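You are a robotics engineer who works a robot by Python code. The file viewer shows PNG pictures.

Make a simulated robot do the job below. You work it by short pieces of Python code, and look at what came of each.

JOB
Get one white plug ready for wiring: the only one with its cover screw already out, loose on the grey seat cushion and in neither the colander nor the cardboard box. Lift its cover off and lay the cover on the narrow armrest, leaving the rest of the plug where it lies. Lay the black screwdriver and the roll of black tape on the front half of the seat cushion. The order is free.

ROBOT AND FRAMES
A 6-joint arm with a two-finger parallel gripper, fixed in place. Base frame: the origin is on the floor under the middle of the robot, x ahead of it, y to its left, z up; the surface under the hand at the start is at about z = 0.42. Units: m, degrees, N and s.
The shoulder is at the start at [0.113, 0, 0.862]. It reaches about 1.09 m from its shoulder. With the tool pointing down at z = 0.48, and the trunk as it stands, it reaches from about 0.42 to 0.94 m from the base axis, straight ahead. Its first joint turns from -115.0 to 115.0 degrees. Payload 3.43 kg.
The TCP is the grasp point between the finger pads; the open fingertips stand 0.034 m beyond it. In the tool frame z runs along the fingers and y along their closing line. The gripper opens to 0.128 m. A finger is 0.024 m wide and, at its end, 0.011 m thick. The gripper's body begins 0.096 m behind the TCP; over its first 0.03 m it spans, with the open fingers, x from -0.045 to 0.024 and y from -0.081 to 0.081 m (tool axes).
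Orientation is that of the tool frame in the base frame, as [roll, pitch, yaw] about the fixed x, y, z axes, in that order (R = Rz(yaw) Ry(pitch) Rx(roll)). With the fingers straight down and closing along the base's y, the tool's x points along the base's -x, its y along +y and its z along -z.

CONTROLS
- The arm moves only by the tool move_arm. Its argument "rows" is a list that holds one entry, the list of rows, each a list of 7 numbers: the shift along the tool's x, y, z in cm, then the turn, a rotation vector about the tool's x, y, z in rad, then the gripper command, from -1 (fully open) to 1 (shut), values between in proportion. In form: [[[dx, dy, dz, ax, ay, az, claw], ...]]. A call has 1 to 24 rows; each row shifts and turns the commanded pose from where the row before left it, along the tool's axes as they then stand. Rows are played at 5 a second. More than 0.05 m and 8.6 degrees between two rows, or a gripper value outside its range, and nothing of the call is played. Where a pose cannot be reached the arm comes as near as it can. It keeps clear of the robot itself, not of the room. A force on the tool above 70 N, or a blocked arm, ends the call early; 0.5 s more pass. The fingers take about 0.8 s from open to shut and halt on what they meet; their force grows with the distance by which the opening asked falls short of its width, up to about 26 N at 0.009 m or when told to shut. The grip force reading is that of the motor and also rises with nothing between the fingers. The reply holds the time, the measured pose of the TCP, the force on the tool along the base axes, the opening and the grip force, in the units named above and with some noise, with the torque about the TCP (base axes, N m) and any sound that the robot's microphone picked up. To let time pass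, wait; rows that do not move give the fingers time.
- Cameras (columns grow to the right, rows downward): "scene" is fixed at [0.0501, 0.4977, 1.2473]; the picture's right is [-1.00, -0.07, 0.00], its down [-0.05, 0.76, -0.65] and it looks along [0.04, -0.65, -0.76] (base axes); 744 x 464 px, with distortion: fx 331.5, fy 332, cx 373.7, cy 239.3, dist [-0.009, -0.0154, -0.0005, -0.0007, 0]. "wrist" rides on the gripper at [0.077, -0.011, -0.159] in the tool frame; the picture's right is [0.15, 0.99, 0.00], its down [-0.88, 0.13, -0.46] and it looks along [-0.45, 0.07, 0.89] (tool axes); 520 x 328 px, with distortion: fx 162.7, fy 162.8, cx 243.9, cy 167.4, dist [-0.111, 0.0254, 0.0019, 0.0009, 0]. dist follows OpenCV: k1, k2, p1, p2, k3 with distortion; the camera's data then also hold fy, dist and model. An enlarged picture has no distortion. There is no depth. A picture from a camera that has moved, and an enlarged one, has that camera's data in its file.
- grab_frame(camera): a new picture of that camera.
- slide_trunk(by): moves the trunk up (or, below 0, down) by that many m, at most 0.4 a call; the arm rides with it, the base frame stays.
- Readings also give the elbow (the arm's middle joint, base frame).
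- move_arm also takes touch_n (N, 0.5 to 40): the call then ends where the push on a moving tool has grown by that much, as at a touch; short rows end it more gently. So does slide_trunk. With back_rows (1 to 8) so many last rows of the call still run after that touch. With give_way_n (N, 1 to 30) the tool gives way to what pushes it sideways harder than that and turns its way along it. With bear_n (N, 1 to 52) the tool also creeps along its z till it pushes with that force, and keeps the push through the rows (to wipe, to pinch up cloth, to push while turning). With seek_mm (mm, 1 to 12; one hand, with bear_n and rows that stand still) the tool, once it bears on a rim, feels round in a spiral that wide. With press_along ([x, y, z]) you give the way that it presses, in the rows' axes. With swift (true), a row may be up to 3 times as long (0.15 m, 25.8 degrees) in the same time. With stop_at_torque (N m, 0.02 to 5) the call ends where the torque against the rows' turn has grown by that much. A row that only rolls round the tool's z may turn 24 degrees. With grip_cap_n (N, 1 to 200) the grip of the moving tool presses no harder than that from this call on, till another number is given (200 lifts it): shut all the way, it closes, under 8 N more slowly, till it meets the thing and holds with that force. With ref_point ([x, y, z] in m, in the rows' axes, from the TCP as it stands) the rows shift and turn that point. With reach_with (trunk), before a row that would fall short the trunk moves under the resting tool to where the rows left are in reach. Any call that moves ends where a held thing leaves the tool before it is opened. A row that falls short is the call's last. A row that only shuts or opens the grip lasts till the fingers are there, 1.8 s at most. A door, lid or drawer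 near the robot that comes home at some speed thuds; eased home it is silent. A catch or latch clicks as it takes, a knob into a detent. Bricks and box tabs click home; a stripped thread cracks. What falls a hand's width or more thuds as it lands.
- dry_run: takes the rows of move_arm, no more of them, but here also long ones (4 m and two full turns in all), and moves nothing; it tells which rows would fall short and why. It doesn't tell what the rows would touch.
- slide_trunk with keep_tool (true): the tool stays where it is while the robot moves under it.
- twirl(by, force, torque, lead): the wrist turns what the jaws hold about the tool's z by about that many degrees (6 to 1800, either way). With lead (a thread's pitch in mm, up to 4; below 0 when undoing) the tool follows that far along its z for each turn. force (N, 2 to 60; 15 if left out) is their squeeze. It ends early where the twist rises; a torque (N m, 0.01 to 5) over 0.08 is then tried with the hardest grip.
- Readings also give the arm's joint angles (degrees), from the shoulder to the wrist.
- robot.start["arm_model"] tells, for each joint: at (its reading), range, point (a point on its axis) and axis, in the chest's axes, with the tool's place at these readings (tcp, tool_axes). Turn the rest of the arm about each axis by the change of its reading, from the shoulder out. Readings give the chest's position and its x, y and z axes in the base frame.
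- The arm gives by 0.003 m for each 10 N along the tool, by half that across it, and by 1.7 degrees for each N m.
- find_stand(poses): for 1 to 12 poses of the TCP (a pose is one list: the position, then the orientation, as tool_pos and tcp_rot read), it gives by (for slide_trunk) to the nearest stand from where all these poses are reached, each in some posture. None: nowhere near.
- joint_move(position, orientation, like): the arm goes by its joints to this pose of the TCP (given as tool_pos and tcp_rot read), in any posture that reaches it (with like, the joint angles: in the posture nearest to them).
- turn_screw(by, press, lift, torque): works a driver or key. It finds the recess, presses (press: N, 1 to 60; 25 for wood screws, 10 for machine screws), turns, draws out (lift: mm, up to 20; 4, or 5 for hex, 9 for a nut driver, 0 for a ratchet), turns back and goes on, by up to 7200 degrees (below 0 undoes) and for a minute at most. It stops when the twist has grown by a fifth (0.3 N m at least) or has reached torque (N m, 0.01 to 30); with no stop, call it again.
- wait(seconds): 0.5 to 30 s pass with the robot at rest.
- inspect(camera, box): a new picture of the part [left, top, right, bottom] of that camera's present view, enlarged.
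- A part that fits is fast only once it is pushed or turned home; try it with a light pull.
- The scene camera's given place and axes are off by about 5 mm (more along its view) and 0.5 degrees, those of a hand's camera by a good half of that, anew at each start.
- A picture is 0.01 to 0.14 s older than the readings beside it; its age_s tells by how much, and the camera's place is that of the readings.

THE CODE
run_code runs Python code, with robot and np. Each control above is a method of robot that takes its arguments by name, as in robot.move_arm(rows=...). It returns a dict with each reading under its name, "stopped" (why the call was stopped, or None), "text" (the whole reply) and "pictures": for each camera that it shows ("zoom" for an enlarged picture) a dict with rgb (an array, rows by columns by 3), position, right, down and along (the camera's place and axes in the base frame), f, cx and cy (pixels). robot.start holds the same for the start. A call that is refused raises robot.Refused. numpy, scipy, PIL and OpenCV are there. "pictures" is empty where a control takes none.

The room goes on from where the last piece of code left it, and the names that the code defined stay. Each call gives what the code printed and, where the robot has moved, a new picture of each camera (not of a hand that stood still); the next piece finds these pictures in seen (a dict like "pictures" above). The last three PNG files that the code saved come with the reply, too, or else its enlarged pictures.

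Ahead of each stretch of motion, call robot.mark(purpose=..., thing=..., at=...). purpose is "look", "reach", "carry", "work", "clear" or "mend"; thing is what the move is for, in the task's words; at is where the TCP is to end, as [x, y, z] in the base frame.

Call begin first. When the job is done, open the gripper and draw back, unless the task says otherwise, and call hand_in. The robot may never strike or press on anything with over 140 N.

Request:
begin()

```text
The code runs in /workdir/runs/start0.
time_s: 0.0
tool_pos: [0.6077, 0.1547, 0.8206]
tcp_rot: [180.0, 0.0, -179.9]
contact_force: [0.4, 0.5, 0.1]
wrist_torque: [-0.01, 0.03, 0.02]
finger_gap: 0.1283
finger_force: 0.0
joint angles: [-17.5, 13.7, 0.0, 108.4, 0.0, 57.9, 17.5]
elbow: [0.2422, 0.0435, 1.2629]
trunk travel left (down, up): [-0.377, 0.413]
chest position: [0.1128, 0.0009, 0.8612]
chest axes: [[1.0, -0.0002, -0.0001], [0.0002, 1.0, 0.0], [0.0001, 0.0, 1.0]]
at 0 s; pictures: scene, wrist
```

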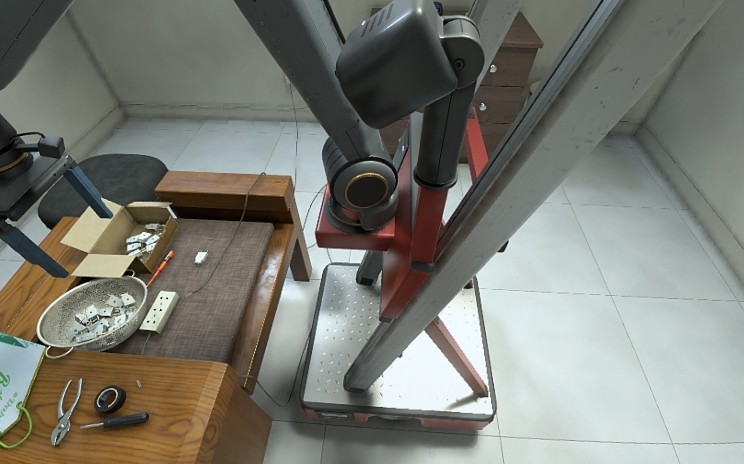

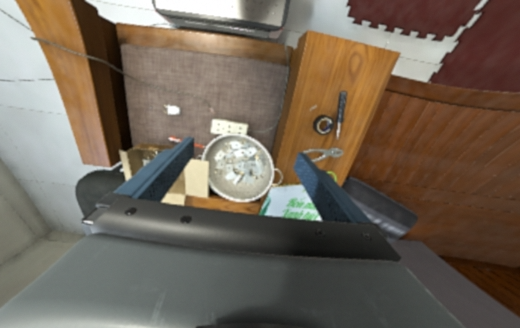

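```python
import json
print(robot.start.keys())
for k,v in robot.start['pictures'].items():
    print(k,{a:(b if a!='rgb' else b.shape) for a,b in v.items()})
print(robot.start['arm_model'])
r1=robot.inspect(camera='scene',box=[130,160,320,340])
r2=robot.inspect(camera='scene',box=[40,350,200,460])
r3=robot.inspect(camera='scene',box=[170,235,235,280])
for r in (r1,r2,r3):
    print(r['text']); print({a:(b if a!='rgb' else b.shape) for a,b in r['pictures']['zoom'].items()})
```

```text
dict_keys(['stopped', 'text', 'time_s', 'tool_pos', 'tcp_rot', 'contact_force', 'wrist_torque', 'finger_gap', 'finger_force', 'joint angles', 'elbow', 'trunk travel left (down, up)', 'chest position', 'chest axes', 'pictures', 'arm_model'])
scene {'position': array([0.0501, 0.4977, 1.2473]), 'right': array([-0.9978, -0.0657,  0.    ]), 'down': array([-0.05  ,  0.7583, -0.65  ]), 'along': array([ 0.0427, -0.6486, -0.7599]), 'f': 331.5, 'cx': 373.7, 'cy': 239.3, 'fy': 332.0, 'dist': array([-0.009 , -0.0154, -0.0005, -0.0007,  0.    ]), 'model': 'radial', 'age_s': 0.05, 'rgb': (464, 744, 3)}
wrist {'position': array([0.5284, 0.1431, 0.9805]), 'right': array([-1.461e-01,  9.893e-01,  6.000e-04]), 'down': array([0.8804, 0.1298, 0.4562]), 'along': array([ 0.4512,  0.0672, -0.8899]), 'f': 162.7, 'cx': 243.9, 'cy': 167.4, 'fy': 162.8, 'dist': array([-0.111 ,  0.0254,  0.0019,  0.0009,  0.    ]), 'model': 'radial', 'age_s': 0.042, 'rgb': (328, 520, 3)}
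{'at': [-17.45, 13.72, 0.0, 108.36, 0.0, 57.93, 17.46], 'range': [[-112.0, 112.0], [-18.0, 155.0], [0.0, 0.0], [2.0, 147.0], [-164.0, 164.0], [-115.0, 115.0], [-172.0, 172.0]], 'point': [[0.0, 0.0, -0.0999], [0.0, 0.0, 0.0001], [0.0285, 0.0089, 0.1225], [0.133, 0.0418, 0.3984], [0.2624, 0.0825, 0.3618], [0.4933, 0.1551, 0.2102], [0.4933, 0.1551, 0.1402]], 'axis': [[0.0001, 0.0, -1.0], [-0.2999, 0.954, 0.0], [0.0, 0.0, 0.0], [-0.2999, 0.954, 0.0], [0.8084, 0.2542, -0.5309], [-0.2999, 0.954, 0.0], [0.0001, 0.0001, -1.0]], 'slides': [False, False, False, False, False, False, False], 'tcp': [0.4933, 0.1551, -0.0408], 'tool_axes': [[-1.0, 0.0001, -0.0001], [0.0001, 1.0, 0.0001], [0.0001, 0.0001, -1.0]]}
2.54 times; it has an f, cx and cy of its own
{'position': array([0.0501, 0.4977, 1.2473]), 'right': array([-0.9978, -0.0657,  0.    ]), 'down': array([-0.05  ,  0.7583, -0.65  ]), 'along': array([ 0.0427, -0.6486, -0.7599]), 'f': 842.9, 'cx': 753.4, 'cy': 202.9, 'age_s': 0.05, 'rgb': (462, 744, 3)}
3.78 times; it has an f, cx and cy of its own
{'position': array([0.0501, 0.4977, 1.2473]), 'right': array([-0.9978, -0.0657,  0.    ]), 'down': array([-0.05  ,  0.7583, -0.65  ]), 'along': array([ 0.0427, -0.6486, -0.7599]), 'f': 1252.9, 'cx': 1367.9, 'cy': -420.4, 'age_s': 0.05, 'rgb': (462, 744, 3)}
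10.23 times; it has an f, cx and cy of its own
{'position': array([0.0501, 0.4977, 1.2473]), 'right': array([-0.9978, -0.0657,  0.    ]), 'down': array([-0.05  ,  0.7583, -0.65  ]), 'along': array([ 0.0427, -0.6486, -0.7599]), 'f': 3392.5, 'cx': 2129.8, 'cy': 43.4, 'age_s': 0.05, 'rgb': (462, 744, 3)}
at 0 s; pictures: 002_zoom.png, 003_zoom.png, 004_zoom.png
```

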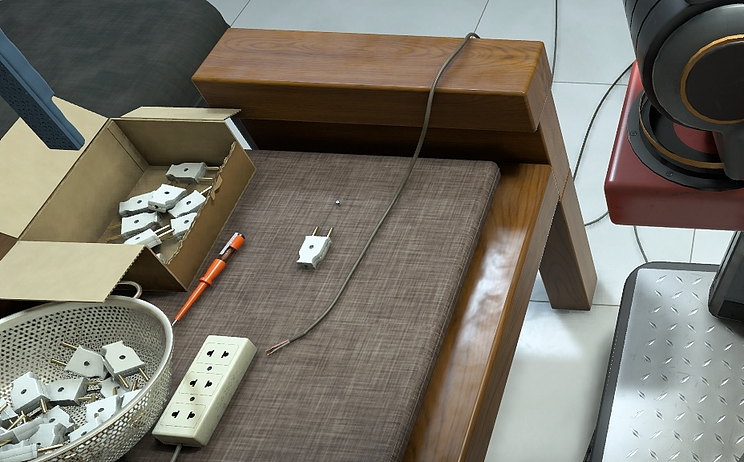

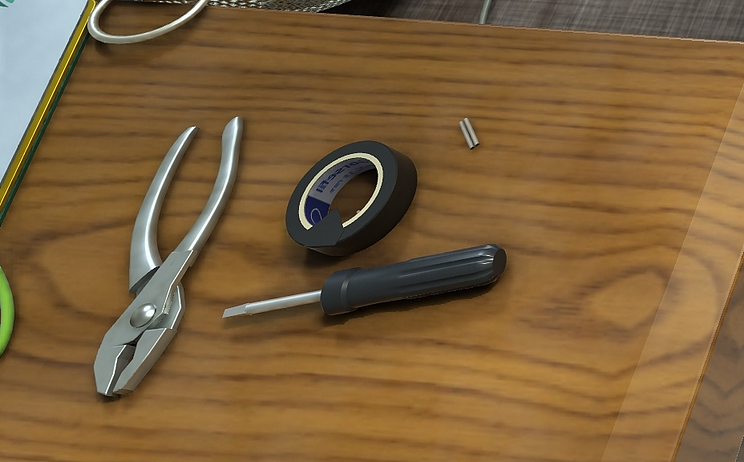

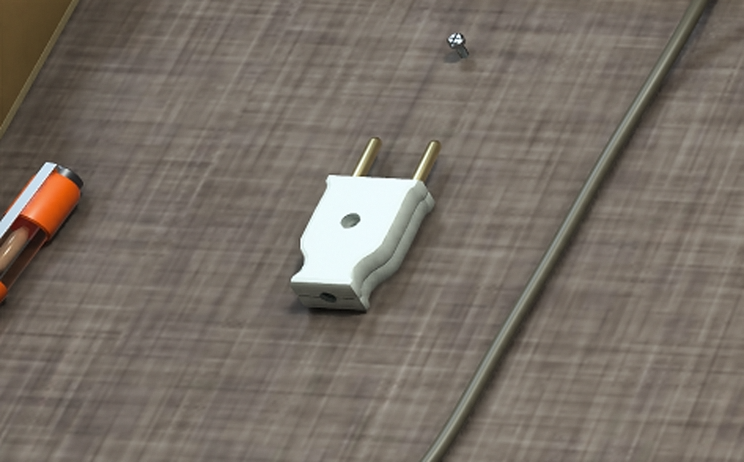

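```python
import cv2
from PIL import Image
from scipy.spatial.transform import Rotation as Rot
Z1,Z2,Z3=[r['pictures']['zoom'] for r in (r1,r2,r3)]
def ray(c,u,v):
    if 'dist' in c and c.get('dist') is not None:
        K=np.array([[c['f'],0,c['cx']],[0,c.get('fy',c['f']),c['cy']],[0,0,1.]])
        x,y=cv2.undistortPointsIter(np.array([[[u,v]]],float),K,np.array(c['dist'],float),None,None,(3,100,1e-9))[0,0]
    else:
        x=(u-c['cx'])/c['f']; y=(v-c['cy'])/c['f']
    d=x*np.array(c['right'])+y*np.array(c['down'])+np.array(c['along'])
    return np.array(c['position']),d/np.linalg.norm(d)
def onz(c,u,v,z):
    o,d=ray(c,u,v); return o+d*(z-o[2])/d[2]
def tri(*obs):
    A=np.zeros((3,3));b=np.zeros(3)
    rs=[ray(*o) for o in obs]
    for o,d in rs:
        M=np.eye(3)-np.outer(d,d);A+=M;b+=M@o
    p=np.linalg.solve(A,b)
    return p,[float(np.linalg.norm(np.cross(p-o,d))) for o,d in rs]
def proj(c,p):
    q=np.array(p)-c['position']
    x,y,z=q@c['right'],q@c['down'],q@c['along']
    x/=z;y/=z
    if 'dist' in c and c.get('dist') is not None:
        k1,k2,p1,p2,k3=c['dist'];r2=x*x+y*y;s=1+k1*r2+k2*r2**2+k3*r2**3
        x,y=x*s+2*p1*x*y+p2*(r2+2*x*x),y*s+p1*(r2+2*y*y)+2*p2*x*y
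    return np.array([c['f']*x+c['cx'],c.get('fy',c['f'])*y+c['cy']])
np.set_printoptions(precision=4,suppress=True)
def zoom(cam,box):
    r=robot.inspect(camera=cam,box=box); return r['pictures']['zoom']
W1=zoom('wrist',[20,0,260,170])
W2=zoom('wrist',[285,80,385,170])
W3=zoom('wrist',[130,80,220,140])
```

```text
at 0 s; pictures: 005_zoom.png, 006_zoom.png, 007_zoom.png
```

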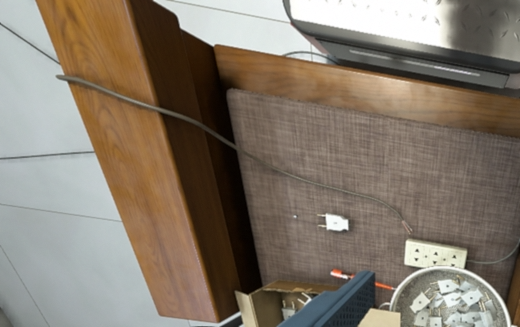

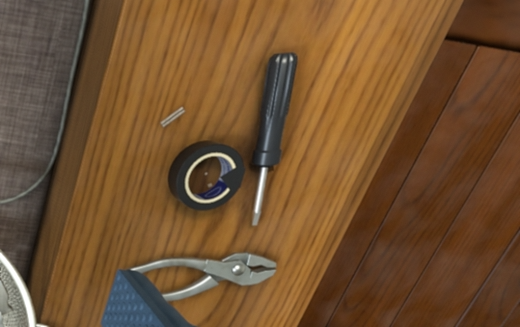

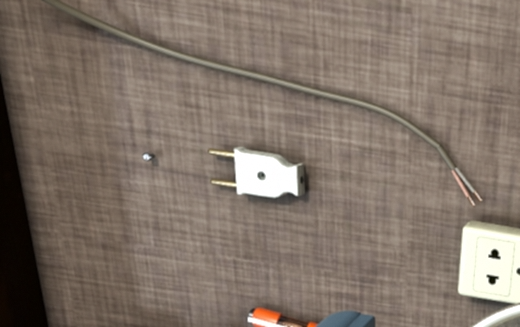

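```python
def T(n,*o):
    p,e=tri(*o);print(n,p,np.round(e,4));return p
T('plug hole',(Z3,350,220),(W3,261.5,175.5))
T('screw',(Z3,456,40),(W3,147.5,157))
T('pin tip near robot',(Z3,436,143),(W3,210,151.5))
T('pin tip far',(Z3,376,140),(W3,211.5,182.5))
T('wire end',(Z1,267,353),(W3,477,202))
T('sd tip',(Z2,224,314),(W2,255,225))
T('sd shaft/handle',(Z2,322,296),(W2,264,167))
T('sd end',(Z2,503,258),(W2,285,54))
T('tape center top',(Z2,340,193),(W2,211,178))
T('bit a',(Z2,464,120),(W2,162,124))
T('bit b',(Z2,475,147),(W2,185,109))
T('plier pivot',(Z2,143,316),(W2,238,269))
T('narrow arm far inner',(Z1,192,78),(W1,218,322))
T('narrow arm far outer',(Z1,230,29),(W1,159,316))
T('wire arm outer',(Z1,472,35),(W1,60,77))
T('wire arm inner',(Z1,433,90),(W1,160,110))
T('cushion corner',(Z1,497,164),(W1,229,90))
T('orange end',(Z1,239,236),(W1,332,272))
```

```text
plug hole [ 0.6271 -0.0831  0.4373] [0.0056 0.0056]
screw [ 0.6285 -0.1616  0.428 ] [0.0058 0.0058]
pin tip near robot [ 0.6185 -0.1198  0.4286] [0.0059 0.0059]
pin tip far [ 0.6386 -0.121   0.4272] [0.0058 0.0058]
wire end [0.6237 0.0576 0.4285] [0.0059 0.0059]
sd tip [0.6134 0.4138 0.5605] [0.0063 0.0063]
sd shaft/handle [0.5698 0.4029 0.5598] [0.005 0.005]
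sd end [0.4921 0.3827 0.5596] [0.0071 0.0071]
tape center top [0.582  0.36   0.5693] [0.0056 0.0056]
bit a [0.5513 0.3174 0.5509] [0.0056 0.0056]
bit b [0.5383 0.3305 0.5512] [0.006 0.006]
plier pivot [0.6524 0.4167 0.5595] [0.0058 0.0058]
narrow arm far inner [ 0.8172 -0.2668  0.5341] [0.0047 0.0047]
narrow arm far outer [ 0.8316 -0.387   0.5181] [0.0038 0.0038]
wire arm outer [ 0.4844 -0.3747  0.5351] [0.004 0.004]
wire arm inner [ 0.5011 -0.2603  0.5378] [0.0047 0.0047]
cushion corner [ 0.4486 -0.2533  0.4129] [0.0059 0.0059]
orange end [ 0.7248 -0.0963  0.4343] [0.0054 0.0054]
at 0 s; pictures: none, as the robot has not moved
```

```python
Z4=zoom('scene',[0,140,330,464])
Z5=zoom('scene',[0,190,170,360])
W4=zoom('wrist',[100,20,320,230])
```

```text
at 0 s; pictures: 008_zoom.png, 009_zoom.png, 010_zoom.png
```

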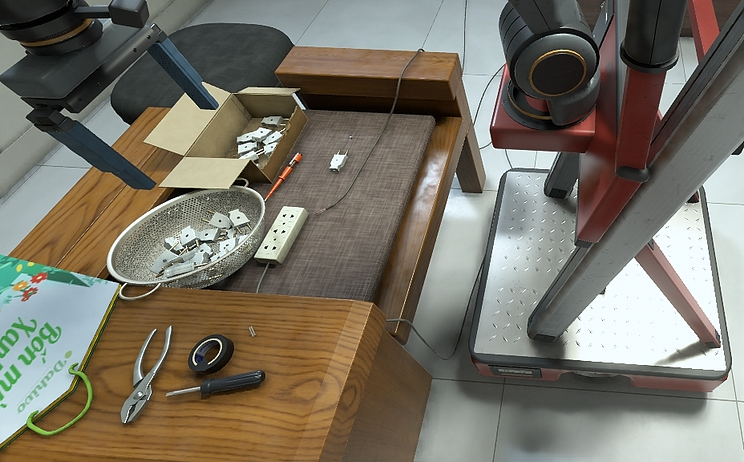

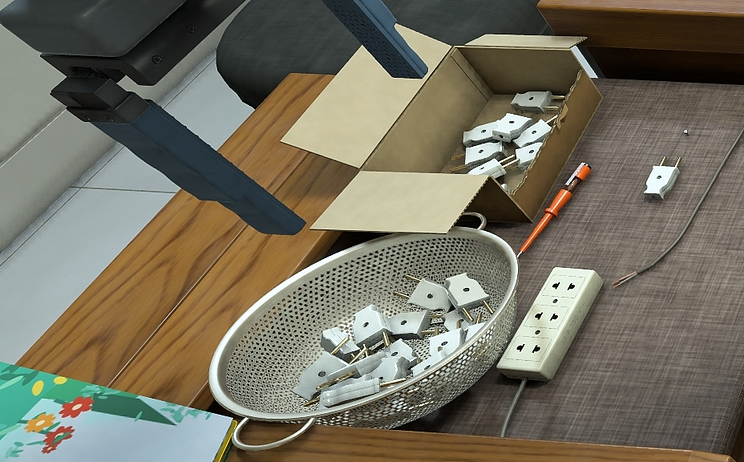

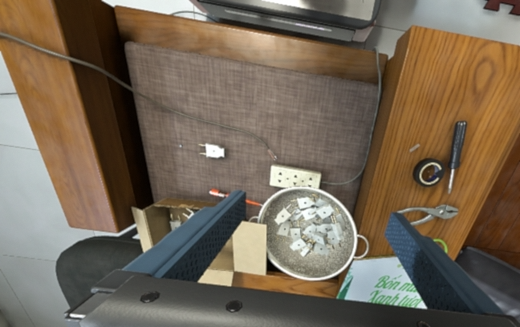

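```python
def projN(c,P):
    q=P-c['position']
    x,y,z=q@c['right'],q@c['down'],q@c['along']
    x=x/z;y=y/z
    if c.get('dist') is not None:
        k1,k2,p1,p2,k3=c['dist'];r2=x*x+y*y;s=1+k1*r2+k2*r2**2+k3*r2**3
        x,y=x*s+2*p1*x*y+p2*(r2+2*x*x),y*s+p1*(r2+2*y*y)+2*p2*x*y
    return np.stack([c['f']*x+c['cx'],c.get('fy',c['f'])*y+c['cy']],-1)
def ortho(c,z,x0,x1,y0,y1,res,grid=0.05):
    # picture: down=+x, right=+y
    xs=np.arange(x0,x1,res);ys=np.arange(y0,y1,res)
    X,Y=np.meshgrid(xs,ys,indexing='ij')
    uv=projN(c,np.stack([X,Y,np.full_like(X,z)],-1)).astype(np.float32)
    im=cv2.remap(np.ascontiguousarray(c['rgb']),uv[...,0],uv[...,1],cv2.INTER_CUBIC)
    if grid:
        ov=im.copy()
        for x in np.arange(np.ceil(x0/grid)*grid,x1,grid):
            r=int(round((x-x0)/res));cv2.line(ov,(0,r),(im.shape[1],r),(0,255,255),1)
        for y in np.arange(np.ceil(y0/grid)*grid,y1,grid):
            r=int(round((y-y0)/res));cv2.line(ov,(r,0),(r,im.shape[0]),(0,255,255),1)
        im=cv2.addWeighted(im,.7,ov,.3,0)
        for x in np.arange(np.ceil(x0/grid)*grid,x1,grid):
            r=int(round((x-x0)/res));cv2.putText(im,'%.2f'%x,(0,r-2),0,.4,(255,255,0),1)
        for y in np.arange(np.ceil(y0/grid)*grid,y1,grid):
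            r=int(round((y-y0)/res));cv2.putText(im,'%.2f'%y,(r+2,12),0,.4,(255,255,0),1)
    return im
def save(n,*ims): Image.fromarray(np.hstack(ims)).save(n)
save('m1.png',ortho(Z4,0.42,0.35,0.95,-0.35,0.35,0.001),ortho(W4,0.42,0.35,0.95,-0.35,0.35,0.001))
save('m2.png',ortho(Z2,0.56,0.46,0.70,0.27,0.47,0.0004,0.02),ortho(W2,0.56,0.46,0.70,0.27,0.47,0.0004,0.02))
save('m3.png',ortho(Z1,0.54,0.35,0.90,-0.45,-0.15,0.001),ortho(W1,0.54,0.35,0.90,-0.45,-0.15,0.001))
```

```text
at 0 s; pictures: m1.png, m2.png, m3.png
```

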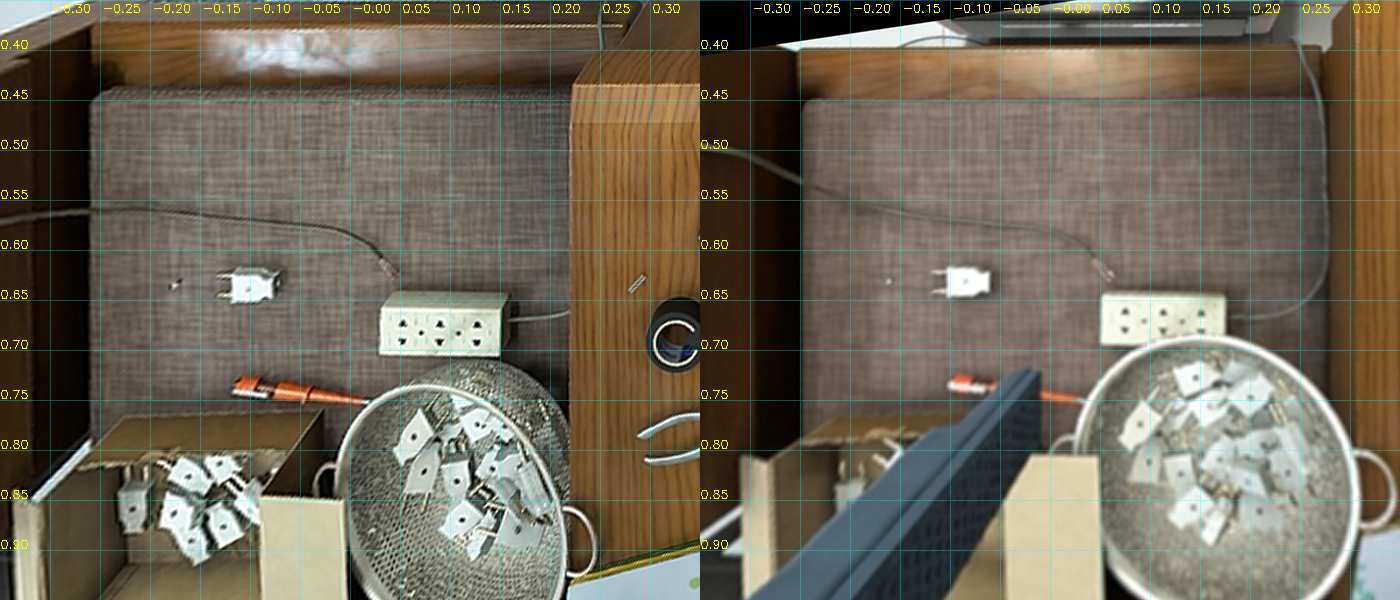

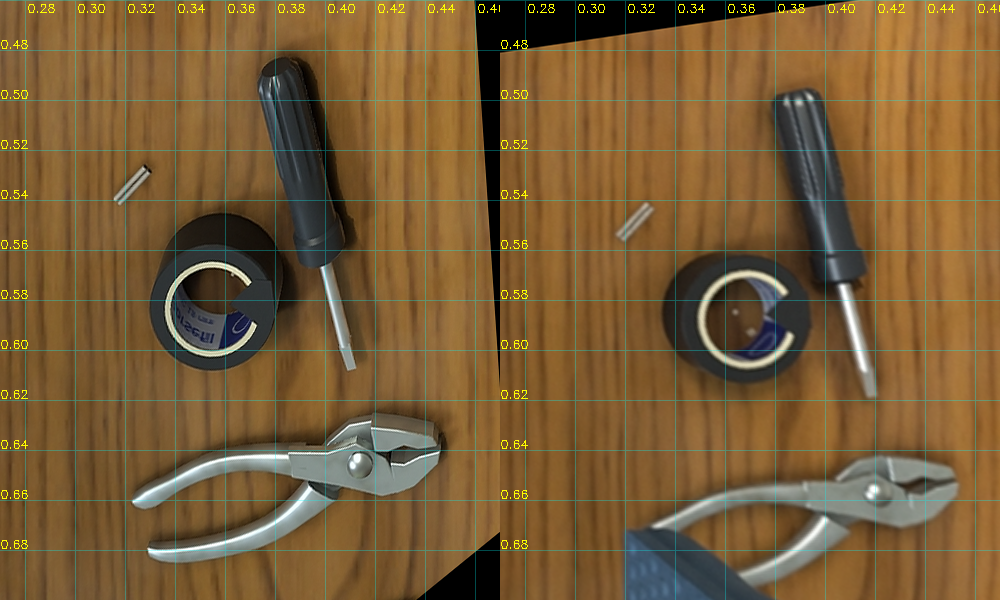

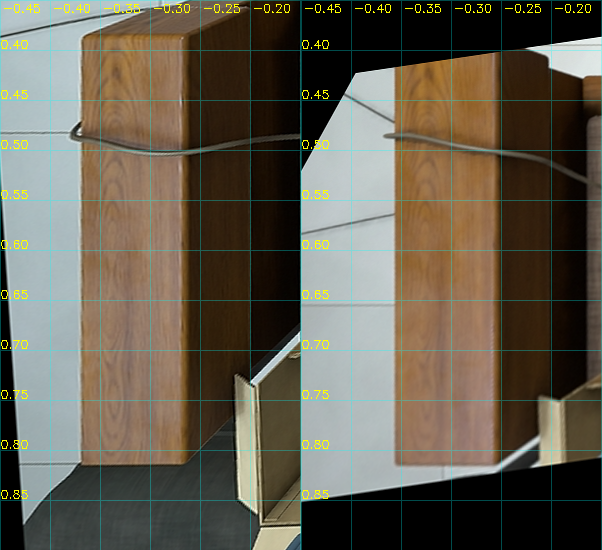

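```python
from scipy.spatial.transform import Slerp
from scipy.interpolate import CubicSpline, PchipInterpolator
ST=dict(last=robot.start,claw=-1.0)
LOG=[]
def Rd(yaw): return Rot.from_euler('z',yaw,degrees=True)*Rot.from_matrix(np.diag([-1.,1,-1]))
def pose(r=None):
    r=r or ST['last']; return np.array(r['tool_pos'],float),Rot.from_euler('xyz',r['tcp_rot'],degrees=True)
def claw(g): return float(np.clip(1-2*g/0.128,-1,1))
def show(r):
    print({k:r[k] for k in ('stopped','time_s','tool_pos','tcp_rot','contact_force','wrist_torque','finger_gap','finger_force')})
    for l in r['text'].splitlines():
        if 'sound' in l.lower() or 'heard' in l.lower(): print(l)
def bez(P,t):
    P=[np.array(p,float) for p in P]
    P=[np.tile(p,(len(t),1)) for p in P]
    while len(P)>1: P=[a*(1-t[:,None])+b*t[:,None] for a,b in zip(P[:-1],P[1:])]
    return P[0]
def plan(ctrl,R1=None,gap=None,step=0.04,n=None,start=None,rspan=(0,1),gspan=(0,1)):
    p0,R0=start or pose()
    R1=R0 if R1 is None else R1
    t=np.linspace(0,1,400);C=bez([p0]+list(ctrl),t)
    s=np.r_[0,np.cumsum(np.linalg.norm(np.diff(C,axis=0),axis=1))];L=s[-1]
    ang=np.degrees((R0.inv()*R1).magnitude())
    if n is None: n=int(max(2,np.ceil(1.5*L/step),np.ceil(1.5*ang/(rspan[1]-rspan[0])/7.5)))
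    u=np.arange(1,n+1)/n; u=3*u**2-2*u**3
    P=np.stack([np.interp(u*L,s,C[:,i]) for i in range(3)],1)
    sl=Slerp([0,1],Rot.concatenate([R0,R1]))
    c0=ST['claw'];c1=c0 if gap is None else claw(gap)
    rows=[];pp,Rp=p0,R0
    for k in range(n):
        Rk=sl(np.clip((u[k]-rspan[0])/(rspan[1]-rspan[0]),0,1))
        g=np.clip((u[k]-gspan[0])/(gspan[1]-gspan[0]),0,1)
        rows.append([float(a) for a in np.r_[Rp.inv().apply(P[k]-pp)*100,(Rp.inv()*Rk).as_rotvec(),c0+(c1-c0)*g]])
        pp,Rp=P[k],Rk
    return rows
def play(rows,**kw):
    r=robot.move_arm(rows=[rows],**kw);ST['last']=r;ST['claw']=rows[-1][6];LOG.append(r);show(r);return r
rows=plan([[0.56,0.36,0.78],[0.533,0.394,0.655]],Rd(14),gap=0.05)
print(len(rows),robot.dry_run(rows=[rows])['text'])
robot.mark(purpose='reach',thing='black screwdriver',at=[0.533,0.394,0.586])
r=play(rows)
print(r['text'])
A0=r['pictures']['wrist'] if 'wrist' in r['pictures'] else robot.grab_frame(camera='wrist')['pictures']['wrist']
A1=zoom('wrist',[150,70,350,230])
A2=zoom('scene',[0,300,200,464])
```

```text
12 every row is in reach
{'stopped': None, 'time_s': 2.8, 'tool_pos': [0.5315, 0.3951, 0.6539], 'tcp_rot': [180.0, -0.2, -166.3], 'contact_force': [-0.4, 0.3, -0.5], 'wrist_torque': [0.0, -0.02, 0.03], 'finger_gap': 0.051, 'finger_force': 0.1}
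time_s: 2.8
tool_pos: [0.5315, 0.3951, 0.6539]
tcp_rot: [180.0, -0.2, -166.3]
contact_force: [-0.4, 0.3, -0.5]
wrist_torque: [0.0, -0.02, 0.03]
finger_gap: 0.051
finger_force: 0.1
joint angles: [-43.2, 33.3, 0.0, 104.8, 0.4, 42.0, 29.2]
elbow: [0.3066, 0.1845, 1.1919]
joints allow a turn about the tool's z of: [140.0, -200.0]
trunk travel left (down, up): [-0.377, 0.413]
chest position: [0.1128, 0.001, 0.8612]
chest axes: [[1.0, 0.0, -0.0001], [0.0, 1.0, -0.0001], [0.0001, 0.0001, 1.0]]
at 3 s; pictures: scene, wrist, 014_zoom.png, 015_zoom.png
```

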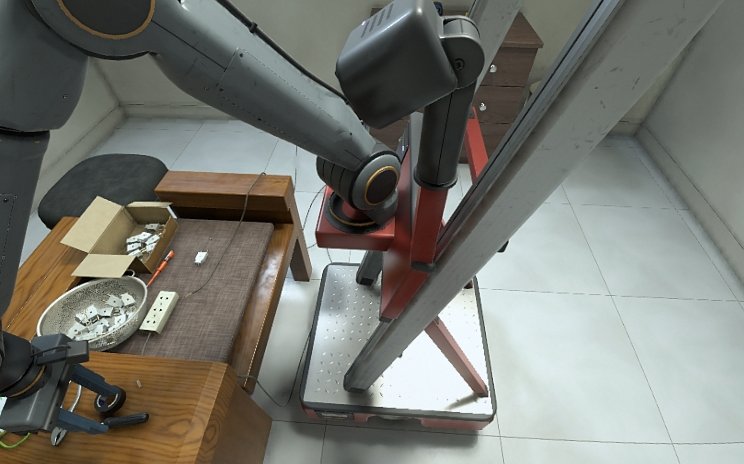

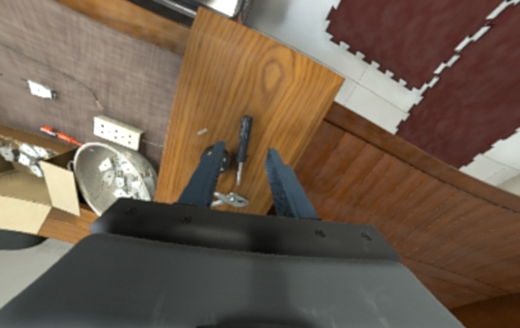

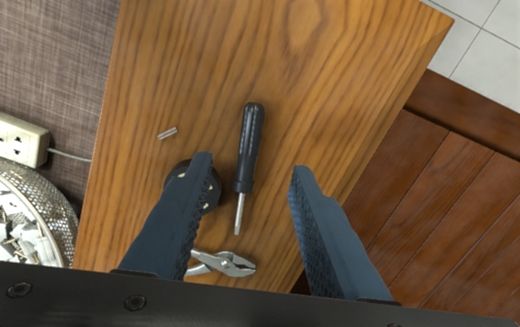

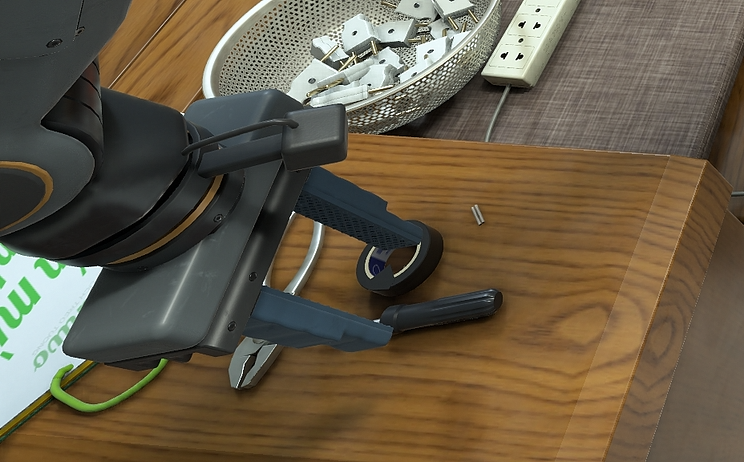

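```python
PA=pose()
A3=zoom('wrist',[190,105,300,190])
A4=zoom('scene',[85,375,165,445])
def tipcorners(P,gap,w=0.012,th=0.011):
    p,R=P
    return np.array([p+R.apply([sx*w,sy*(gap/2+t),0.034]) for sy in(-1,1) for t in (0,th) for sx in (-1,1)])
def mark(c,pts,scale=2,col=(255,0,0)):
    im=cv2.resize(c['rgb'],None,fx=scale,fy=scale,interpolation=cv2.INTER_CUBIC)
    for q in projN(c,np.array(pts)):
        cv2.circle(im,(int(round((q[0]+.5)*scale-.5)),int(round((q[1]+.5)*scale-.5))),2,col,-1)
    return im
tc=tipcorners(PA,0.051)
save('a3.png',mark(A3,tc));save('a4.png',mark(A4,tc))
print(projN(A3,tc),projN(A4,tc))
print({a:(b if a!='rgb' else b.shape) for a,b in A3.items()})
```

```text
[[174.4381 208.6326]
 [180.8051 142.9903]
 [142.7994 204.4001]
 [147.4852 138.2751]
 [318.1472 227.8576]
 [331.9848 164.3843]
 [348.516  231.9203]
 [363.8976 168.9004]] [[213.6096 171.9709]
 [303.4717 156.3071]
 [227.6121 131.4737]
 [316.3363 116.1781]
 [143.9711 373.3759]
 [239.5127 355.8161]
 [127.8452 420.0143]
 [224.7069 402.0001]]
{'position': array([0.4589, 0.366 , 0.8145]), 'right': array([-0.3778,  0.9259,  0.0042]), 'down': array([0.8259, 0.3349, 0.4536]), 'along': array([ 0.4186,  0.1749, -0.8912]), 'f': 609.8, 'cx': 255.6, 'cy': 241.4, 'age_s': 0.038, 'rgb': (327, 520, 3)}
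at 3 s; pictures: a3.png, a4.png
```

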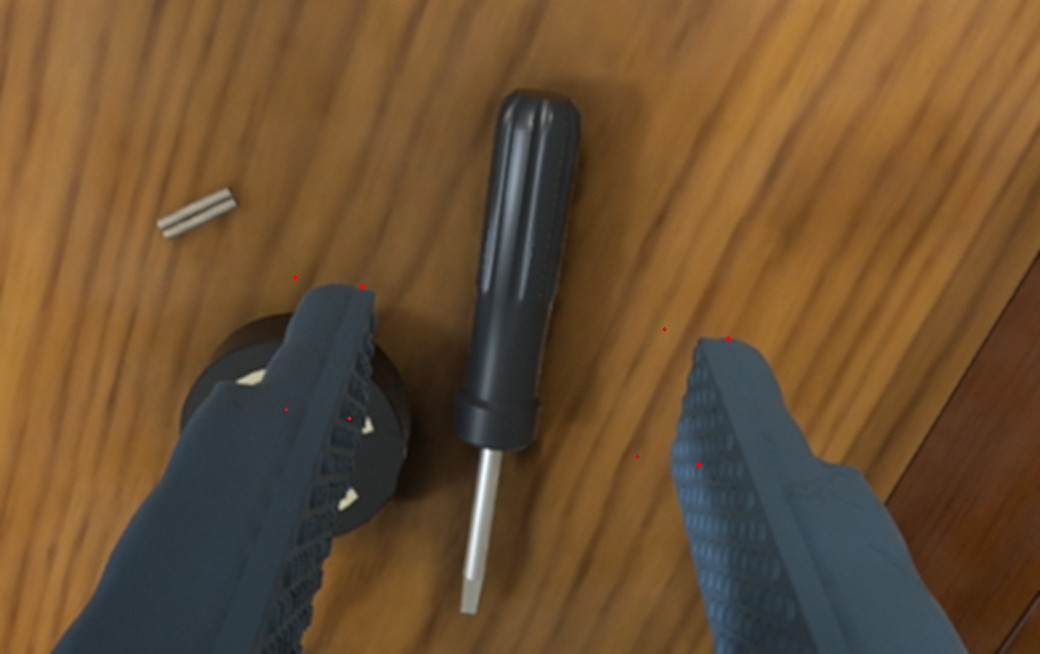

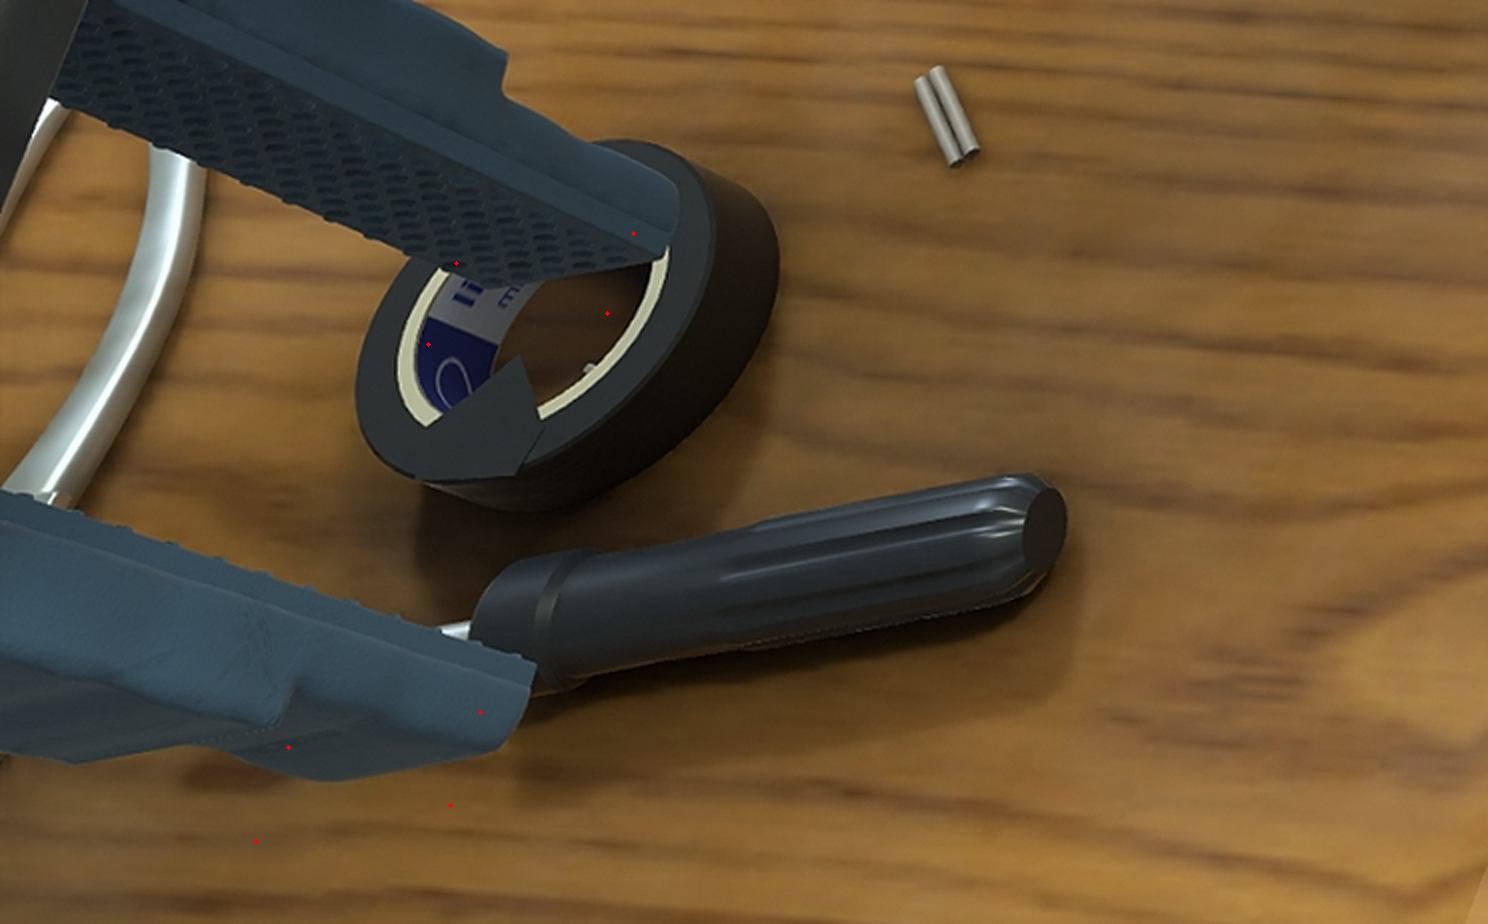

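```python
A5=zoom('wrist',[10,60,150,150])
A6=zoom('wrist',[200,165,270,215])
def big(c,box,s=4):
    l,t,r,b=box
    im=cv2.resize(c['rgb'][t:b,l:r],None,fx=s,fy=s,interpolation=cv2.INTER_CUBIC)
    return im
save('b1.png',big(A5,[0,0,520,327],2))
save('b2.png',big(A6,[0,0,520,327],2))
save('b3.png',big(W2,[0,0,520,327],2))
```

```text
at 3 s; pictures: b1.png, b2.png, b3.png
```

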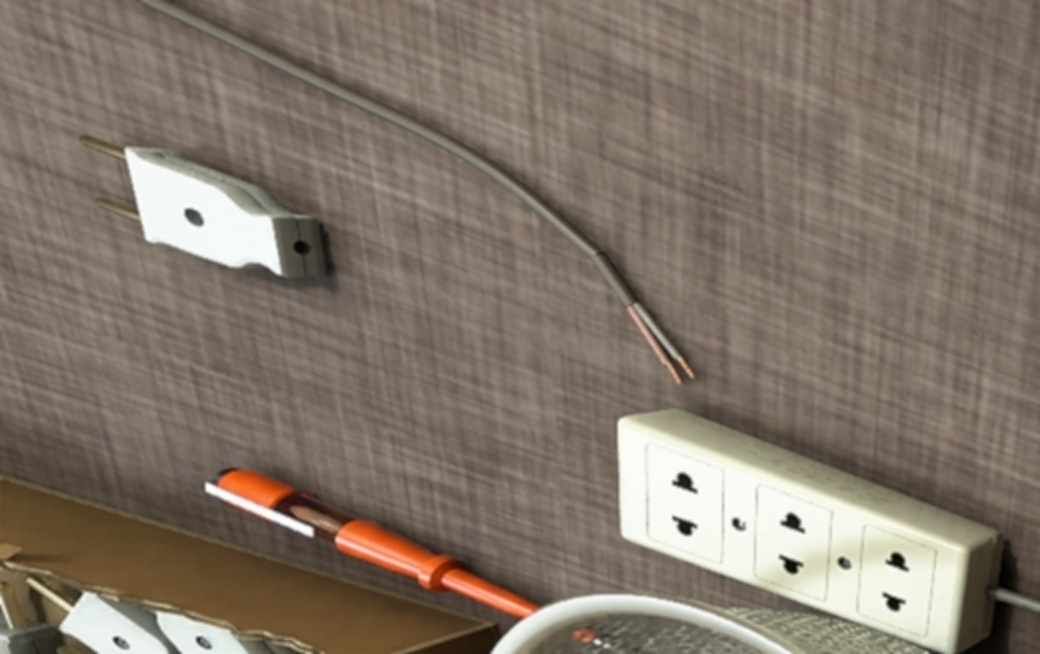

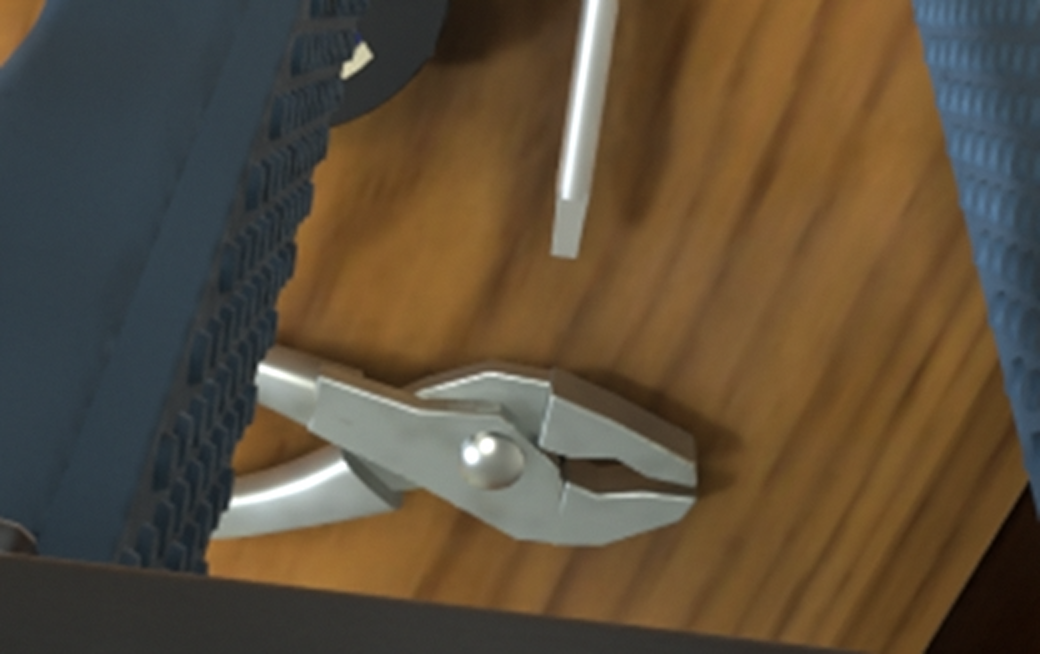

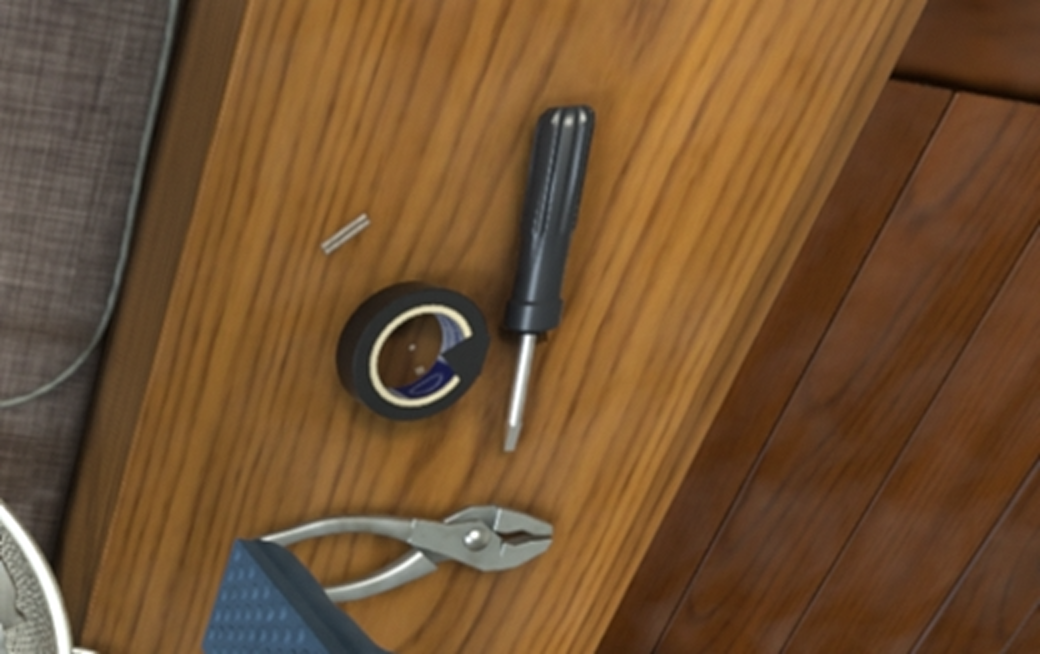

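```python
from scipy.optimize import least_squares
P0=pose(robot.start)
def h(u,v,s=2): return ((u+.5)/s-.5,(v+.5)/s-.5)
STOPS={'0':P0,'A':PA}
# (name, cam, kind/stop, uv)
OBS=[]
def ob(n,c,k,uv,sig=1.0): OBS.append((n,c,k,np.array(uv,float),sig))
ob('hole',Z3,'S',(350,220),2);ob('hole',W3,'0',(261.5,175.5));ob('hole',A5,'A',h(193.5,216.5))
ob('cordhole',Z3,'S',(328,297),2);ob('cordhole',A5,'A',h(301,247))
ob('pinN',Z3,'S',(436,142),2);ob('pinN',W3,'0',(210,151.5));ob('pinN',A5,'A',h(81,139))
ob('pinF',Z3,'S',(377,139),2);ob('pinF',W3,'0',(211.5,182.5));ob('pinF',A5,'A',h(98,202))
ob('screw',Z3,'S',(456,40),2);ob('screw',W3,'0',(147.5,157))
ob('sdtip',Z2,'S',(224,314));ob('sdtip',W2,'0',h(509,450));ob('sdtip',A3,'A',h(468,613));ob('sdtip',A6,'A',h(564,257),1.5)
ob('bita',A4,'S',h(928,73),2);ob('bita',W2,'0',h(324,249));ob('bita',A3,'A',h(163,229))
ob('bitb',A4,'S',h(965,156),2);ob('bitb',W2,'0',h(368,218));ob('bitb',A3,'A',h(233,197))
ob('pivot',Z2,'S',(144,316),2);ob('pivot',W2,'0',h(476,540));ob('pivot',A6,'A',h(492,460),2)
ob('flap',A4,'S',h(521,355),2);ob('flap',W2,'0',h(440,355))
ob('ps1',Z1,'S',(209,368.5));ob('ps1',A5,'A',h(739,523))
ob('ps2',Z1,'S',(192,399));ob('ps2',A5,'A',h(845,563))
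# fingertip corners: (stop,gap,sx,sy,cam,kind,uv)
FOBS=[('A',.051,1,-1,A3,'A',h(375,292)),('A',.051,1,1,A3,'A',h(700,338)),
      ('A',.051,1,-1,A4,'S',h(664,258)),('A',.051,1,1,A4,'S',h(537,664)),('A',.051,-1,-1,A4,'S',h(487,289))]
def corr(c,k,X):
    d=dict(c)
    if k=='S':
        dR=Rot.from_rotvec(X['s'][3:]);pos=c['position']+X['s'][:3]
    else:
        p,R=STOPS[k];e=X.get('e'+k,np.zeros(6))
        dR=Rot.from_rotvec(e[3:])*Rot.from_rotvec(R.apply(X['w'][3:]));pos=c['position']+R.apply(X['w'][:3])+e[:3]
    d['position']=pos
    for a in('right','down','along'): d[a]=dR.apply(c[a])
    return d
EXTRA=[]
def BA(verbose=True):
    names=sorted({o[0] for o in OBS})
    X0={'s':np.zeros(6),'w':np.zeros(6),'fin':np.zeros(3)}
    for k in STOPS: X0['e'+k]=np.zeros(6)
    for n in names: X0[n]=tri(*[(o[1],*o[3]) for o in OBS if o[0]==n])[0]
    keys=list(X0);idx=np.cumsum([0]+[len(X0[k]) for k in keys])
    un=lambda x:{k:x[idx[i]:idx[i+1]] for i,k in enumerate(keys)}
    def f(x):
        X=un(x);res=[X['s']/np.r_[[.006]*3,[.009]*3],X['w']/np.r_[[.003]*3,[.005]*3],X['fin']/[.001,.002,.0007]]
        for k in STOPS: res.append(X['e'+k]/np.r_[[.0004]*3,[.001]*3])
        cc={}
        def g(c,k):
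            if id(c) not in cc: cc[id(c)]=corr(c,k,X)
            return cc[id(c)]
        for n,c,k,uv,s in OBS: res.append((projN(g(c,k),X[n])-uv)/s)
        for st,gp,sx,sy,c,k,uv in FOBS:
            p,R=STOPS[st]
            q=p+X['e'+st][:3]+R.apply([sx*(.012+X['fin'][0]),sy*(gp/2+X['fin'][1]),.034+X['fin'][2]])
            res.append((projN(g(c,k),q)-uv)/(2 if k=='S' else 1))
        for fn in EXTRA: res.append(np.atleast_1d(fn(X)))
        return np.concatenate(res)
    sol=least_squares(f,np.concatenate([X0[k] for k in keys]),x_scale=1e-3,loss='soft_l1')
    X=un(sol.x);S=un(np.sqrt(np.diag(np.linalg.pinv(sol.jac.T@sol.jac))))
    if verbose:
        print('cost',sol.cost,len(sol.fun),np.abs(sol.fun).max())
        for k in keys:
            if not k.startswith('_'): print(k,X[k],S[k][:3])
    return X
X=BA()
for nm,c,k,a,b in (('A3',A3,'A',h(540,95),h(496,430)),('W2',W2,'0',h(570,108),h(533,320))):
    cc=corr(c,k,X);z=X['sdtip'][2]
    print(nm,onz(cc,*a,z),onz(cc,*b,z))
print(onz(corr(A4,'S',X),*h(1044,528),z))
```

```text
cost 5.005027661774356 101 1.8776010641813348
s [-0.0006  0.0005  0.0029  0.0107 -0.0036  0.0002] [0.0039 0.0032 0.004 ]
w [-0.0014 -0.0031  0.0056  0.0028  0.0007  0.001 ] [0.001  0.0008 0.0018]
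fin [ 0.0001  0.0011 -0.0001] [0.0003 0.0003 0.0007]
e0 [ 0.      0.      0.      0.0001  0.0001 -0.0004] [0.0004 0.0004 0.0004]
eA [-0.     -0.     -0.     -0.0001 -0.0001  0.0004] [0.0004 0.0004 0.0004]
bita [0.5571 0.3191 0.5414] [0.0011 0.0007 0.0021]
bitb [0.5441 0.3315 0.5417] [0.0011 0.0007 0.0021]
cordhole [ 0.6306 -0.0588  0.4246] [0.0023 0.0022 0.0035]
flap [0.5867 0.3689 0.5588] [0.0012 0.0008 0.0021]
hole [ 0.6308 -0.0828  0.431 ] [0.0021 0.0018 0.0033]
pinF [ 0.641  -0.1196  0.4237] [0.0022 0.0019 0.0034]
pinN [ 0.6212 -0.1184  0.425 ] [0.0022 0.0019 0.0034]
pivot [0.661  0.4205 0.548 ] [0.0016 0.0009 0.0025]
ps1 [0.6631 0.0949 0.447 ] [0.0031 0.0029 0.0048]
ps2 [0.665  0.1299 0.4457] [0.0033 0.0028 0.0051]
screw [ 0.6309 -0.1597  0.4244] [0.0025 0.0023 0.0041]
sdtip [0.621  0.4171 0.5493] [0.0014 0.0007 0.0023]
A3 [0.4978 0.3849 0.5493] [0.5713 0.4046 0.5493]
W2 [0.4979 0.3865 0.5493] [0.5699 0.4048 0.5493]
[0.4976 0.3857 0.5493]
at 3 s; pictures: none, as the robot has not moved
```

```python
rows=plan([[0.534,0.3948,0.577]],Rd(14.5),gap=0.04,step=0.025,gspan=(0,.4))
rows+= [[0,0,0,0,0,0,1.0]]
r=play(rows)
PB=pose()
B1=zoom('wrist',[170,95,310,200])
B2=zoom('scene',[70,365,170,450])
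```

```text
{'stopped': None, 'time_s': 4.9, 'tool_pos': [0.535, 0.3946, 0.5779], 'tcp_rot': [-179.9, 0.0, -165.2], 'contact_force': [0.7, 0.0, 0.0], 'wrist_torque': [-0.01, -0.01, 0.01], 'finger_gap': 0.0172, 'finger_force': 26.1}
at 5 s; pictures: scene, wrist, 022_zoom.png, 023_zoom.png
```

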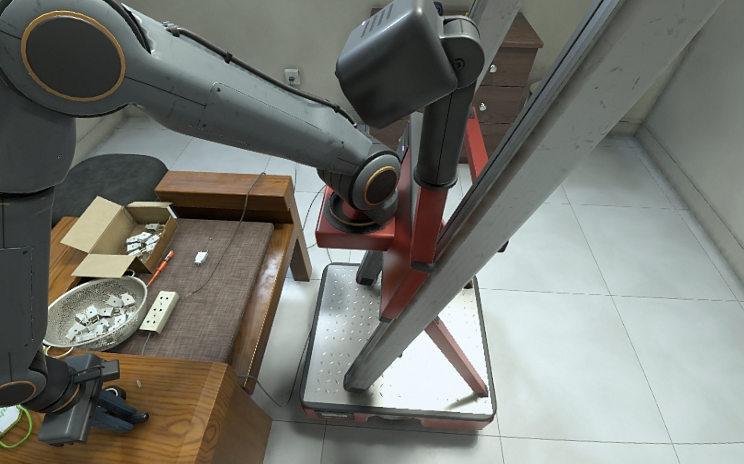

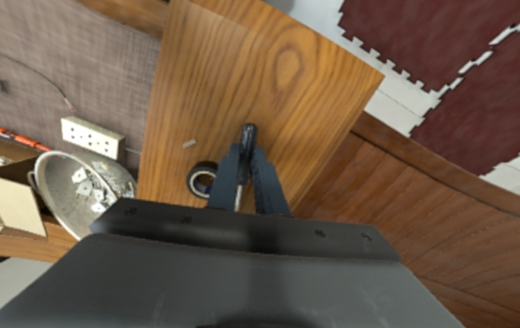

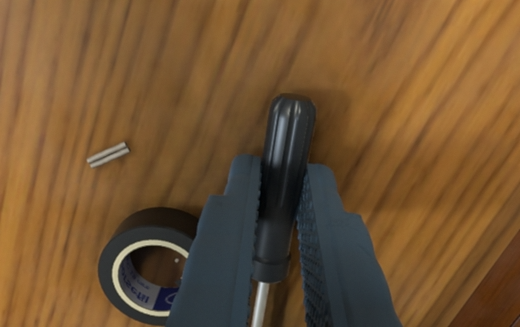

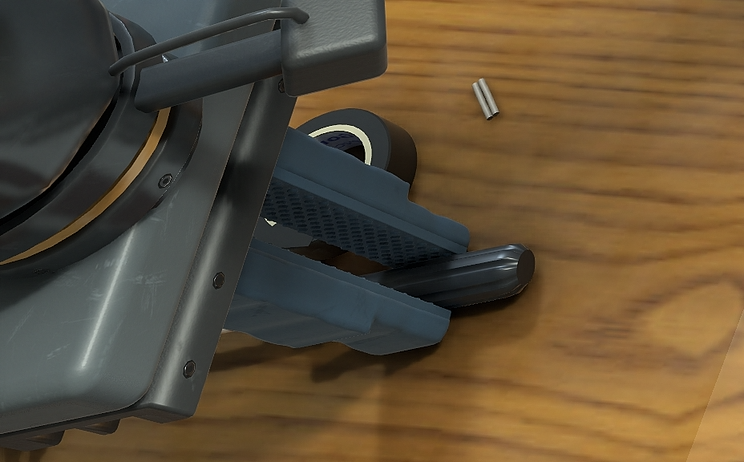

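```python
robot.mark(purpose='carry',thing='black screwdriver',at=[0.52,0.14,0.457])
rows=plan([[0.535,0.395,0.68],[0.52,0.14,0.69],[0.52,0.14,0.470]],Rd(10),step=0.042)
print(len(rows),robot.dry_run(rows=[rows])['text'])
r=play(rows)
PC=pose()
C1=zoom('wrist',[170,95,310,200])
C2=zoom('scene',[140,270,260,370])
C3=zoom('wrist',[40,110,160,200])
```

```text
15 every row is in reach
{'stopped': None, 'time_s': 8.3, 'tool_pos': [0.5211, 0.1392, 0.4712], 'tcp_rot': [179.9, 0.1, -169.9], 'contact_force': [0.3, -0.2, -1.0], 'wrist_torque': [0.02, -0.01, 0.02], 'finger_gap': 0.0172, 'finger_force': 26.0}
at 8 s; pictures: scene, wrist, 027_zoom.png, 028_zoom.png, 029_zoom.png
```

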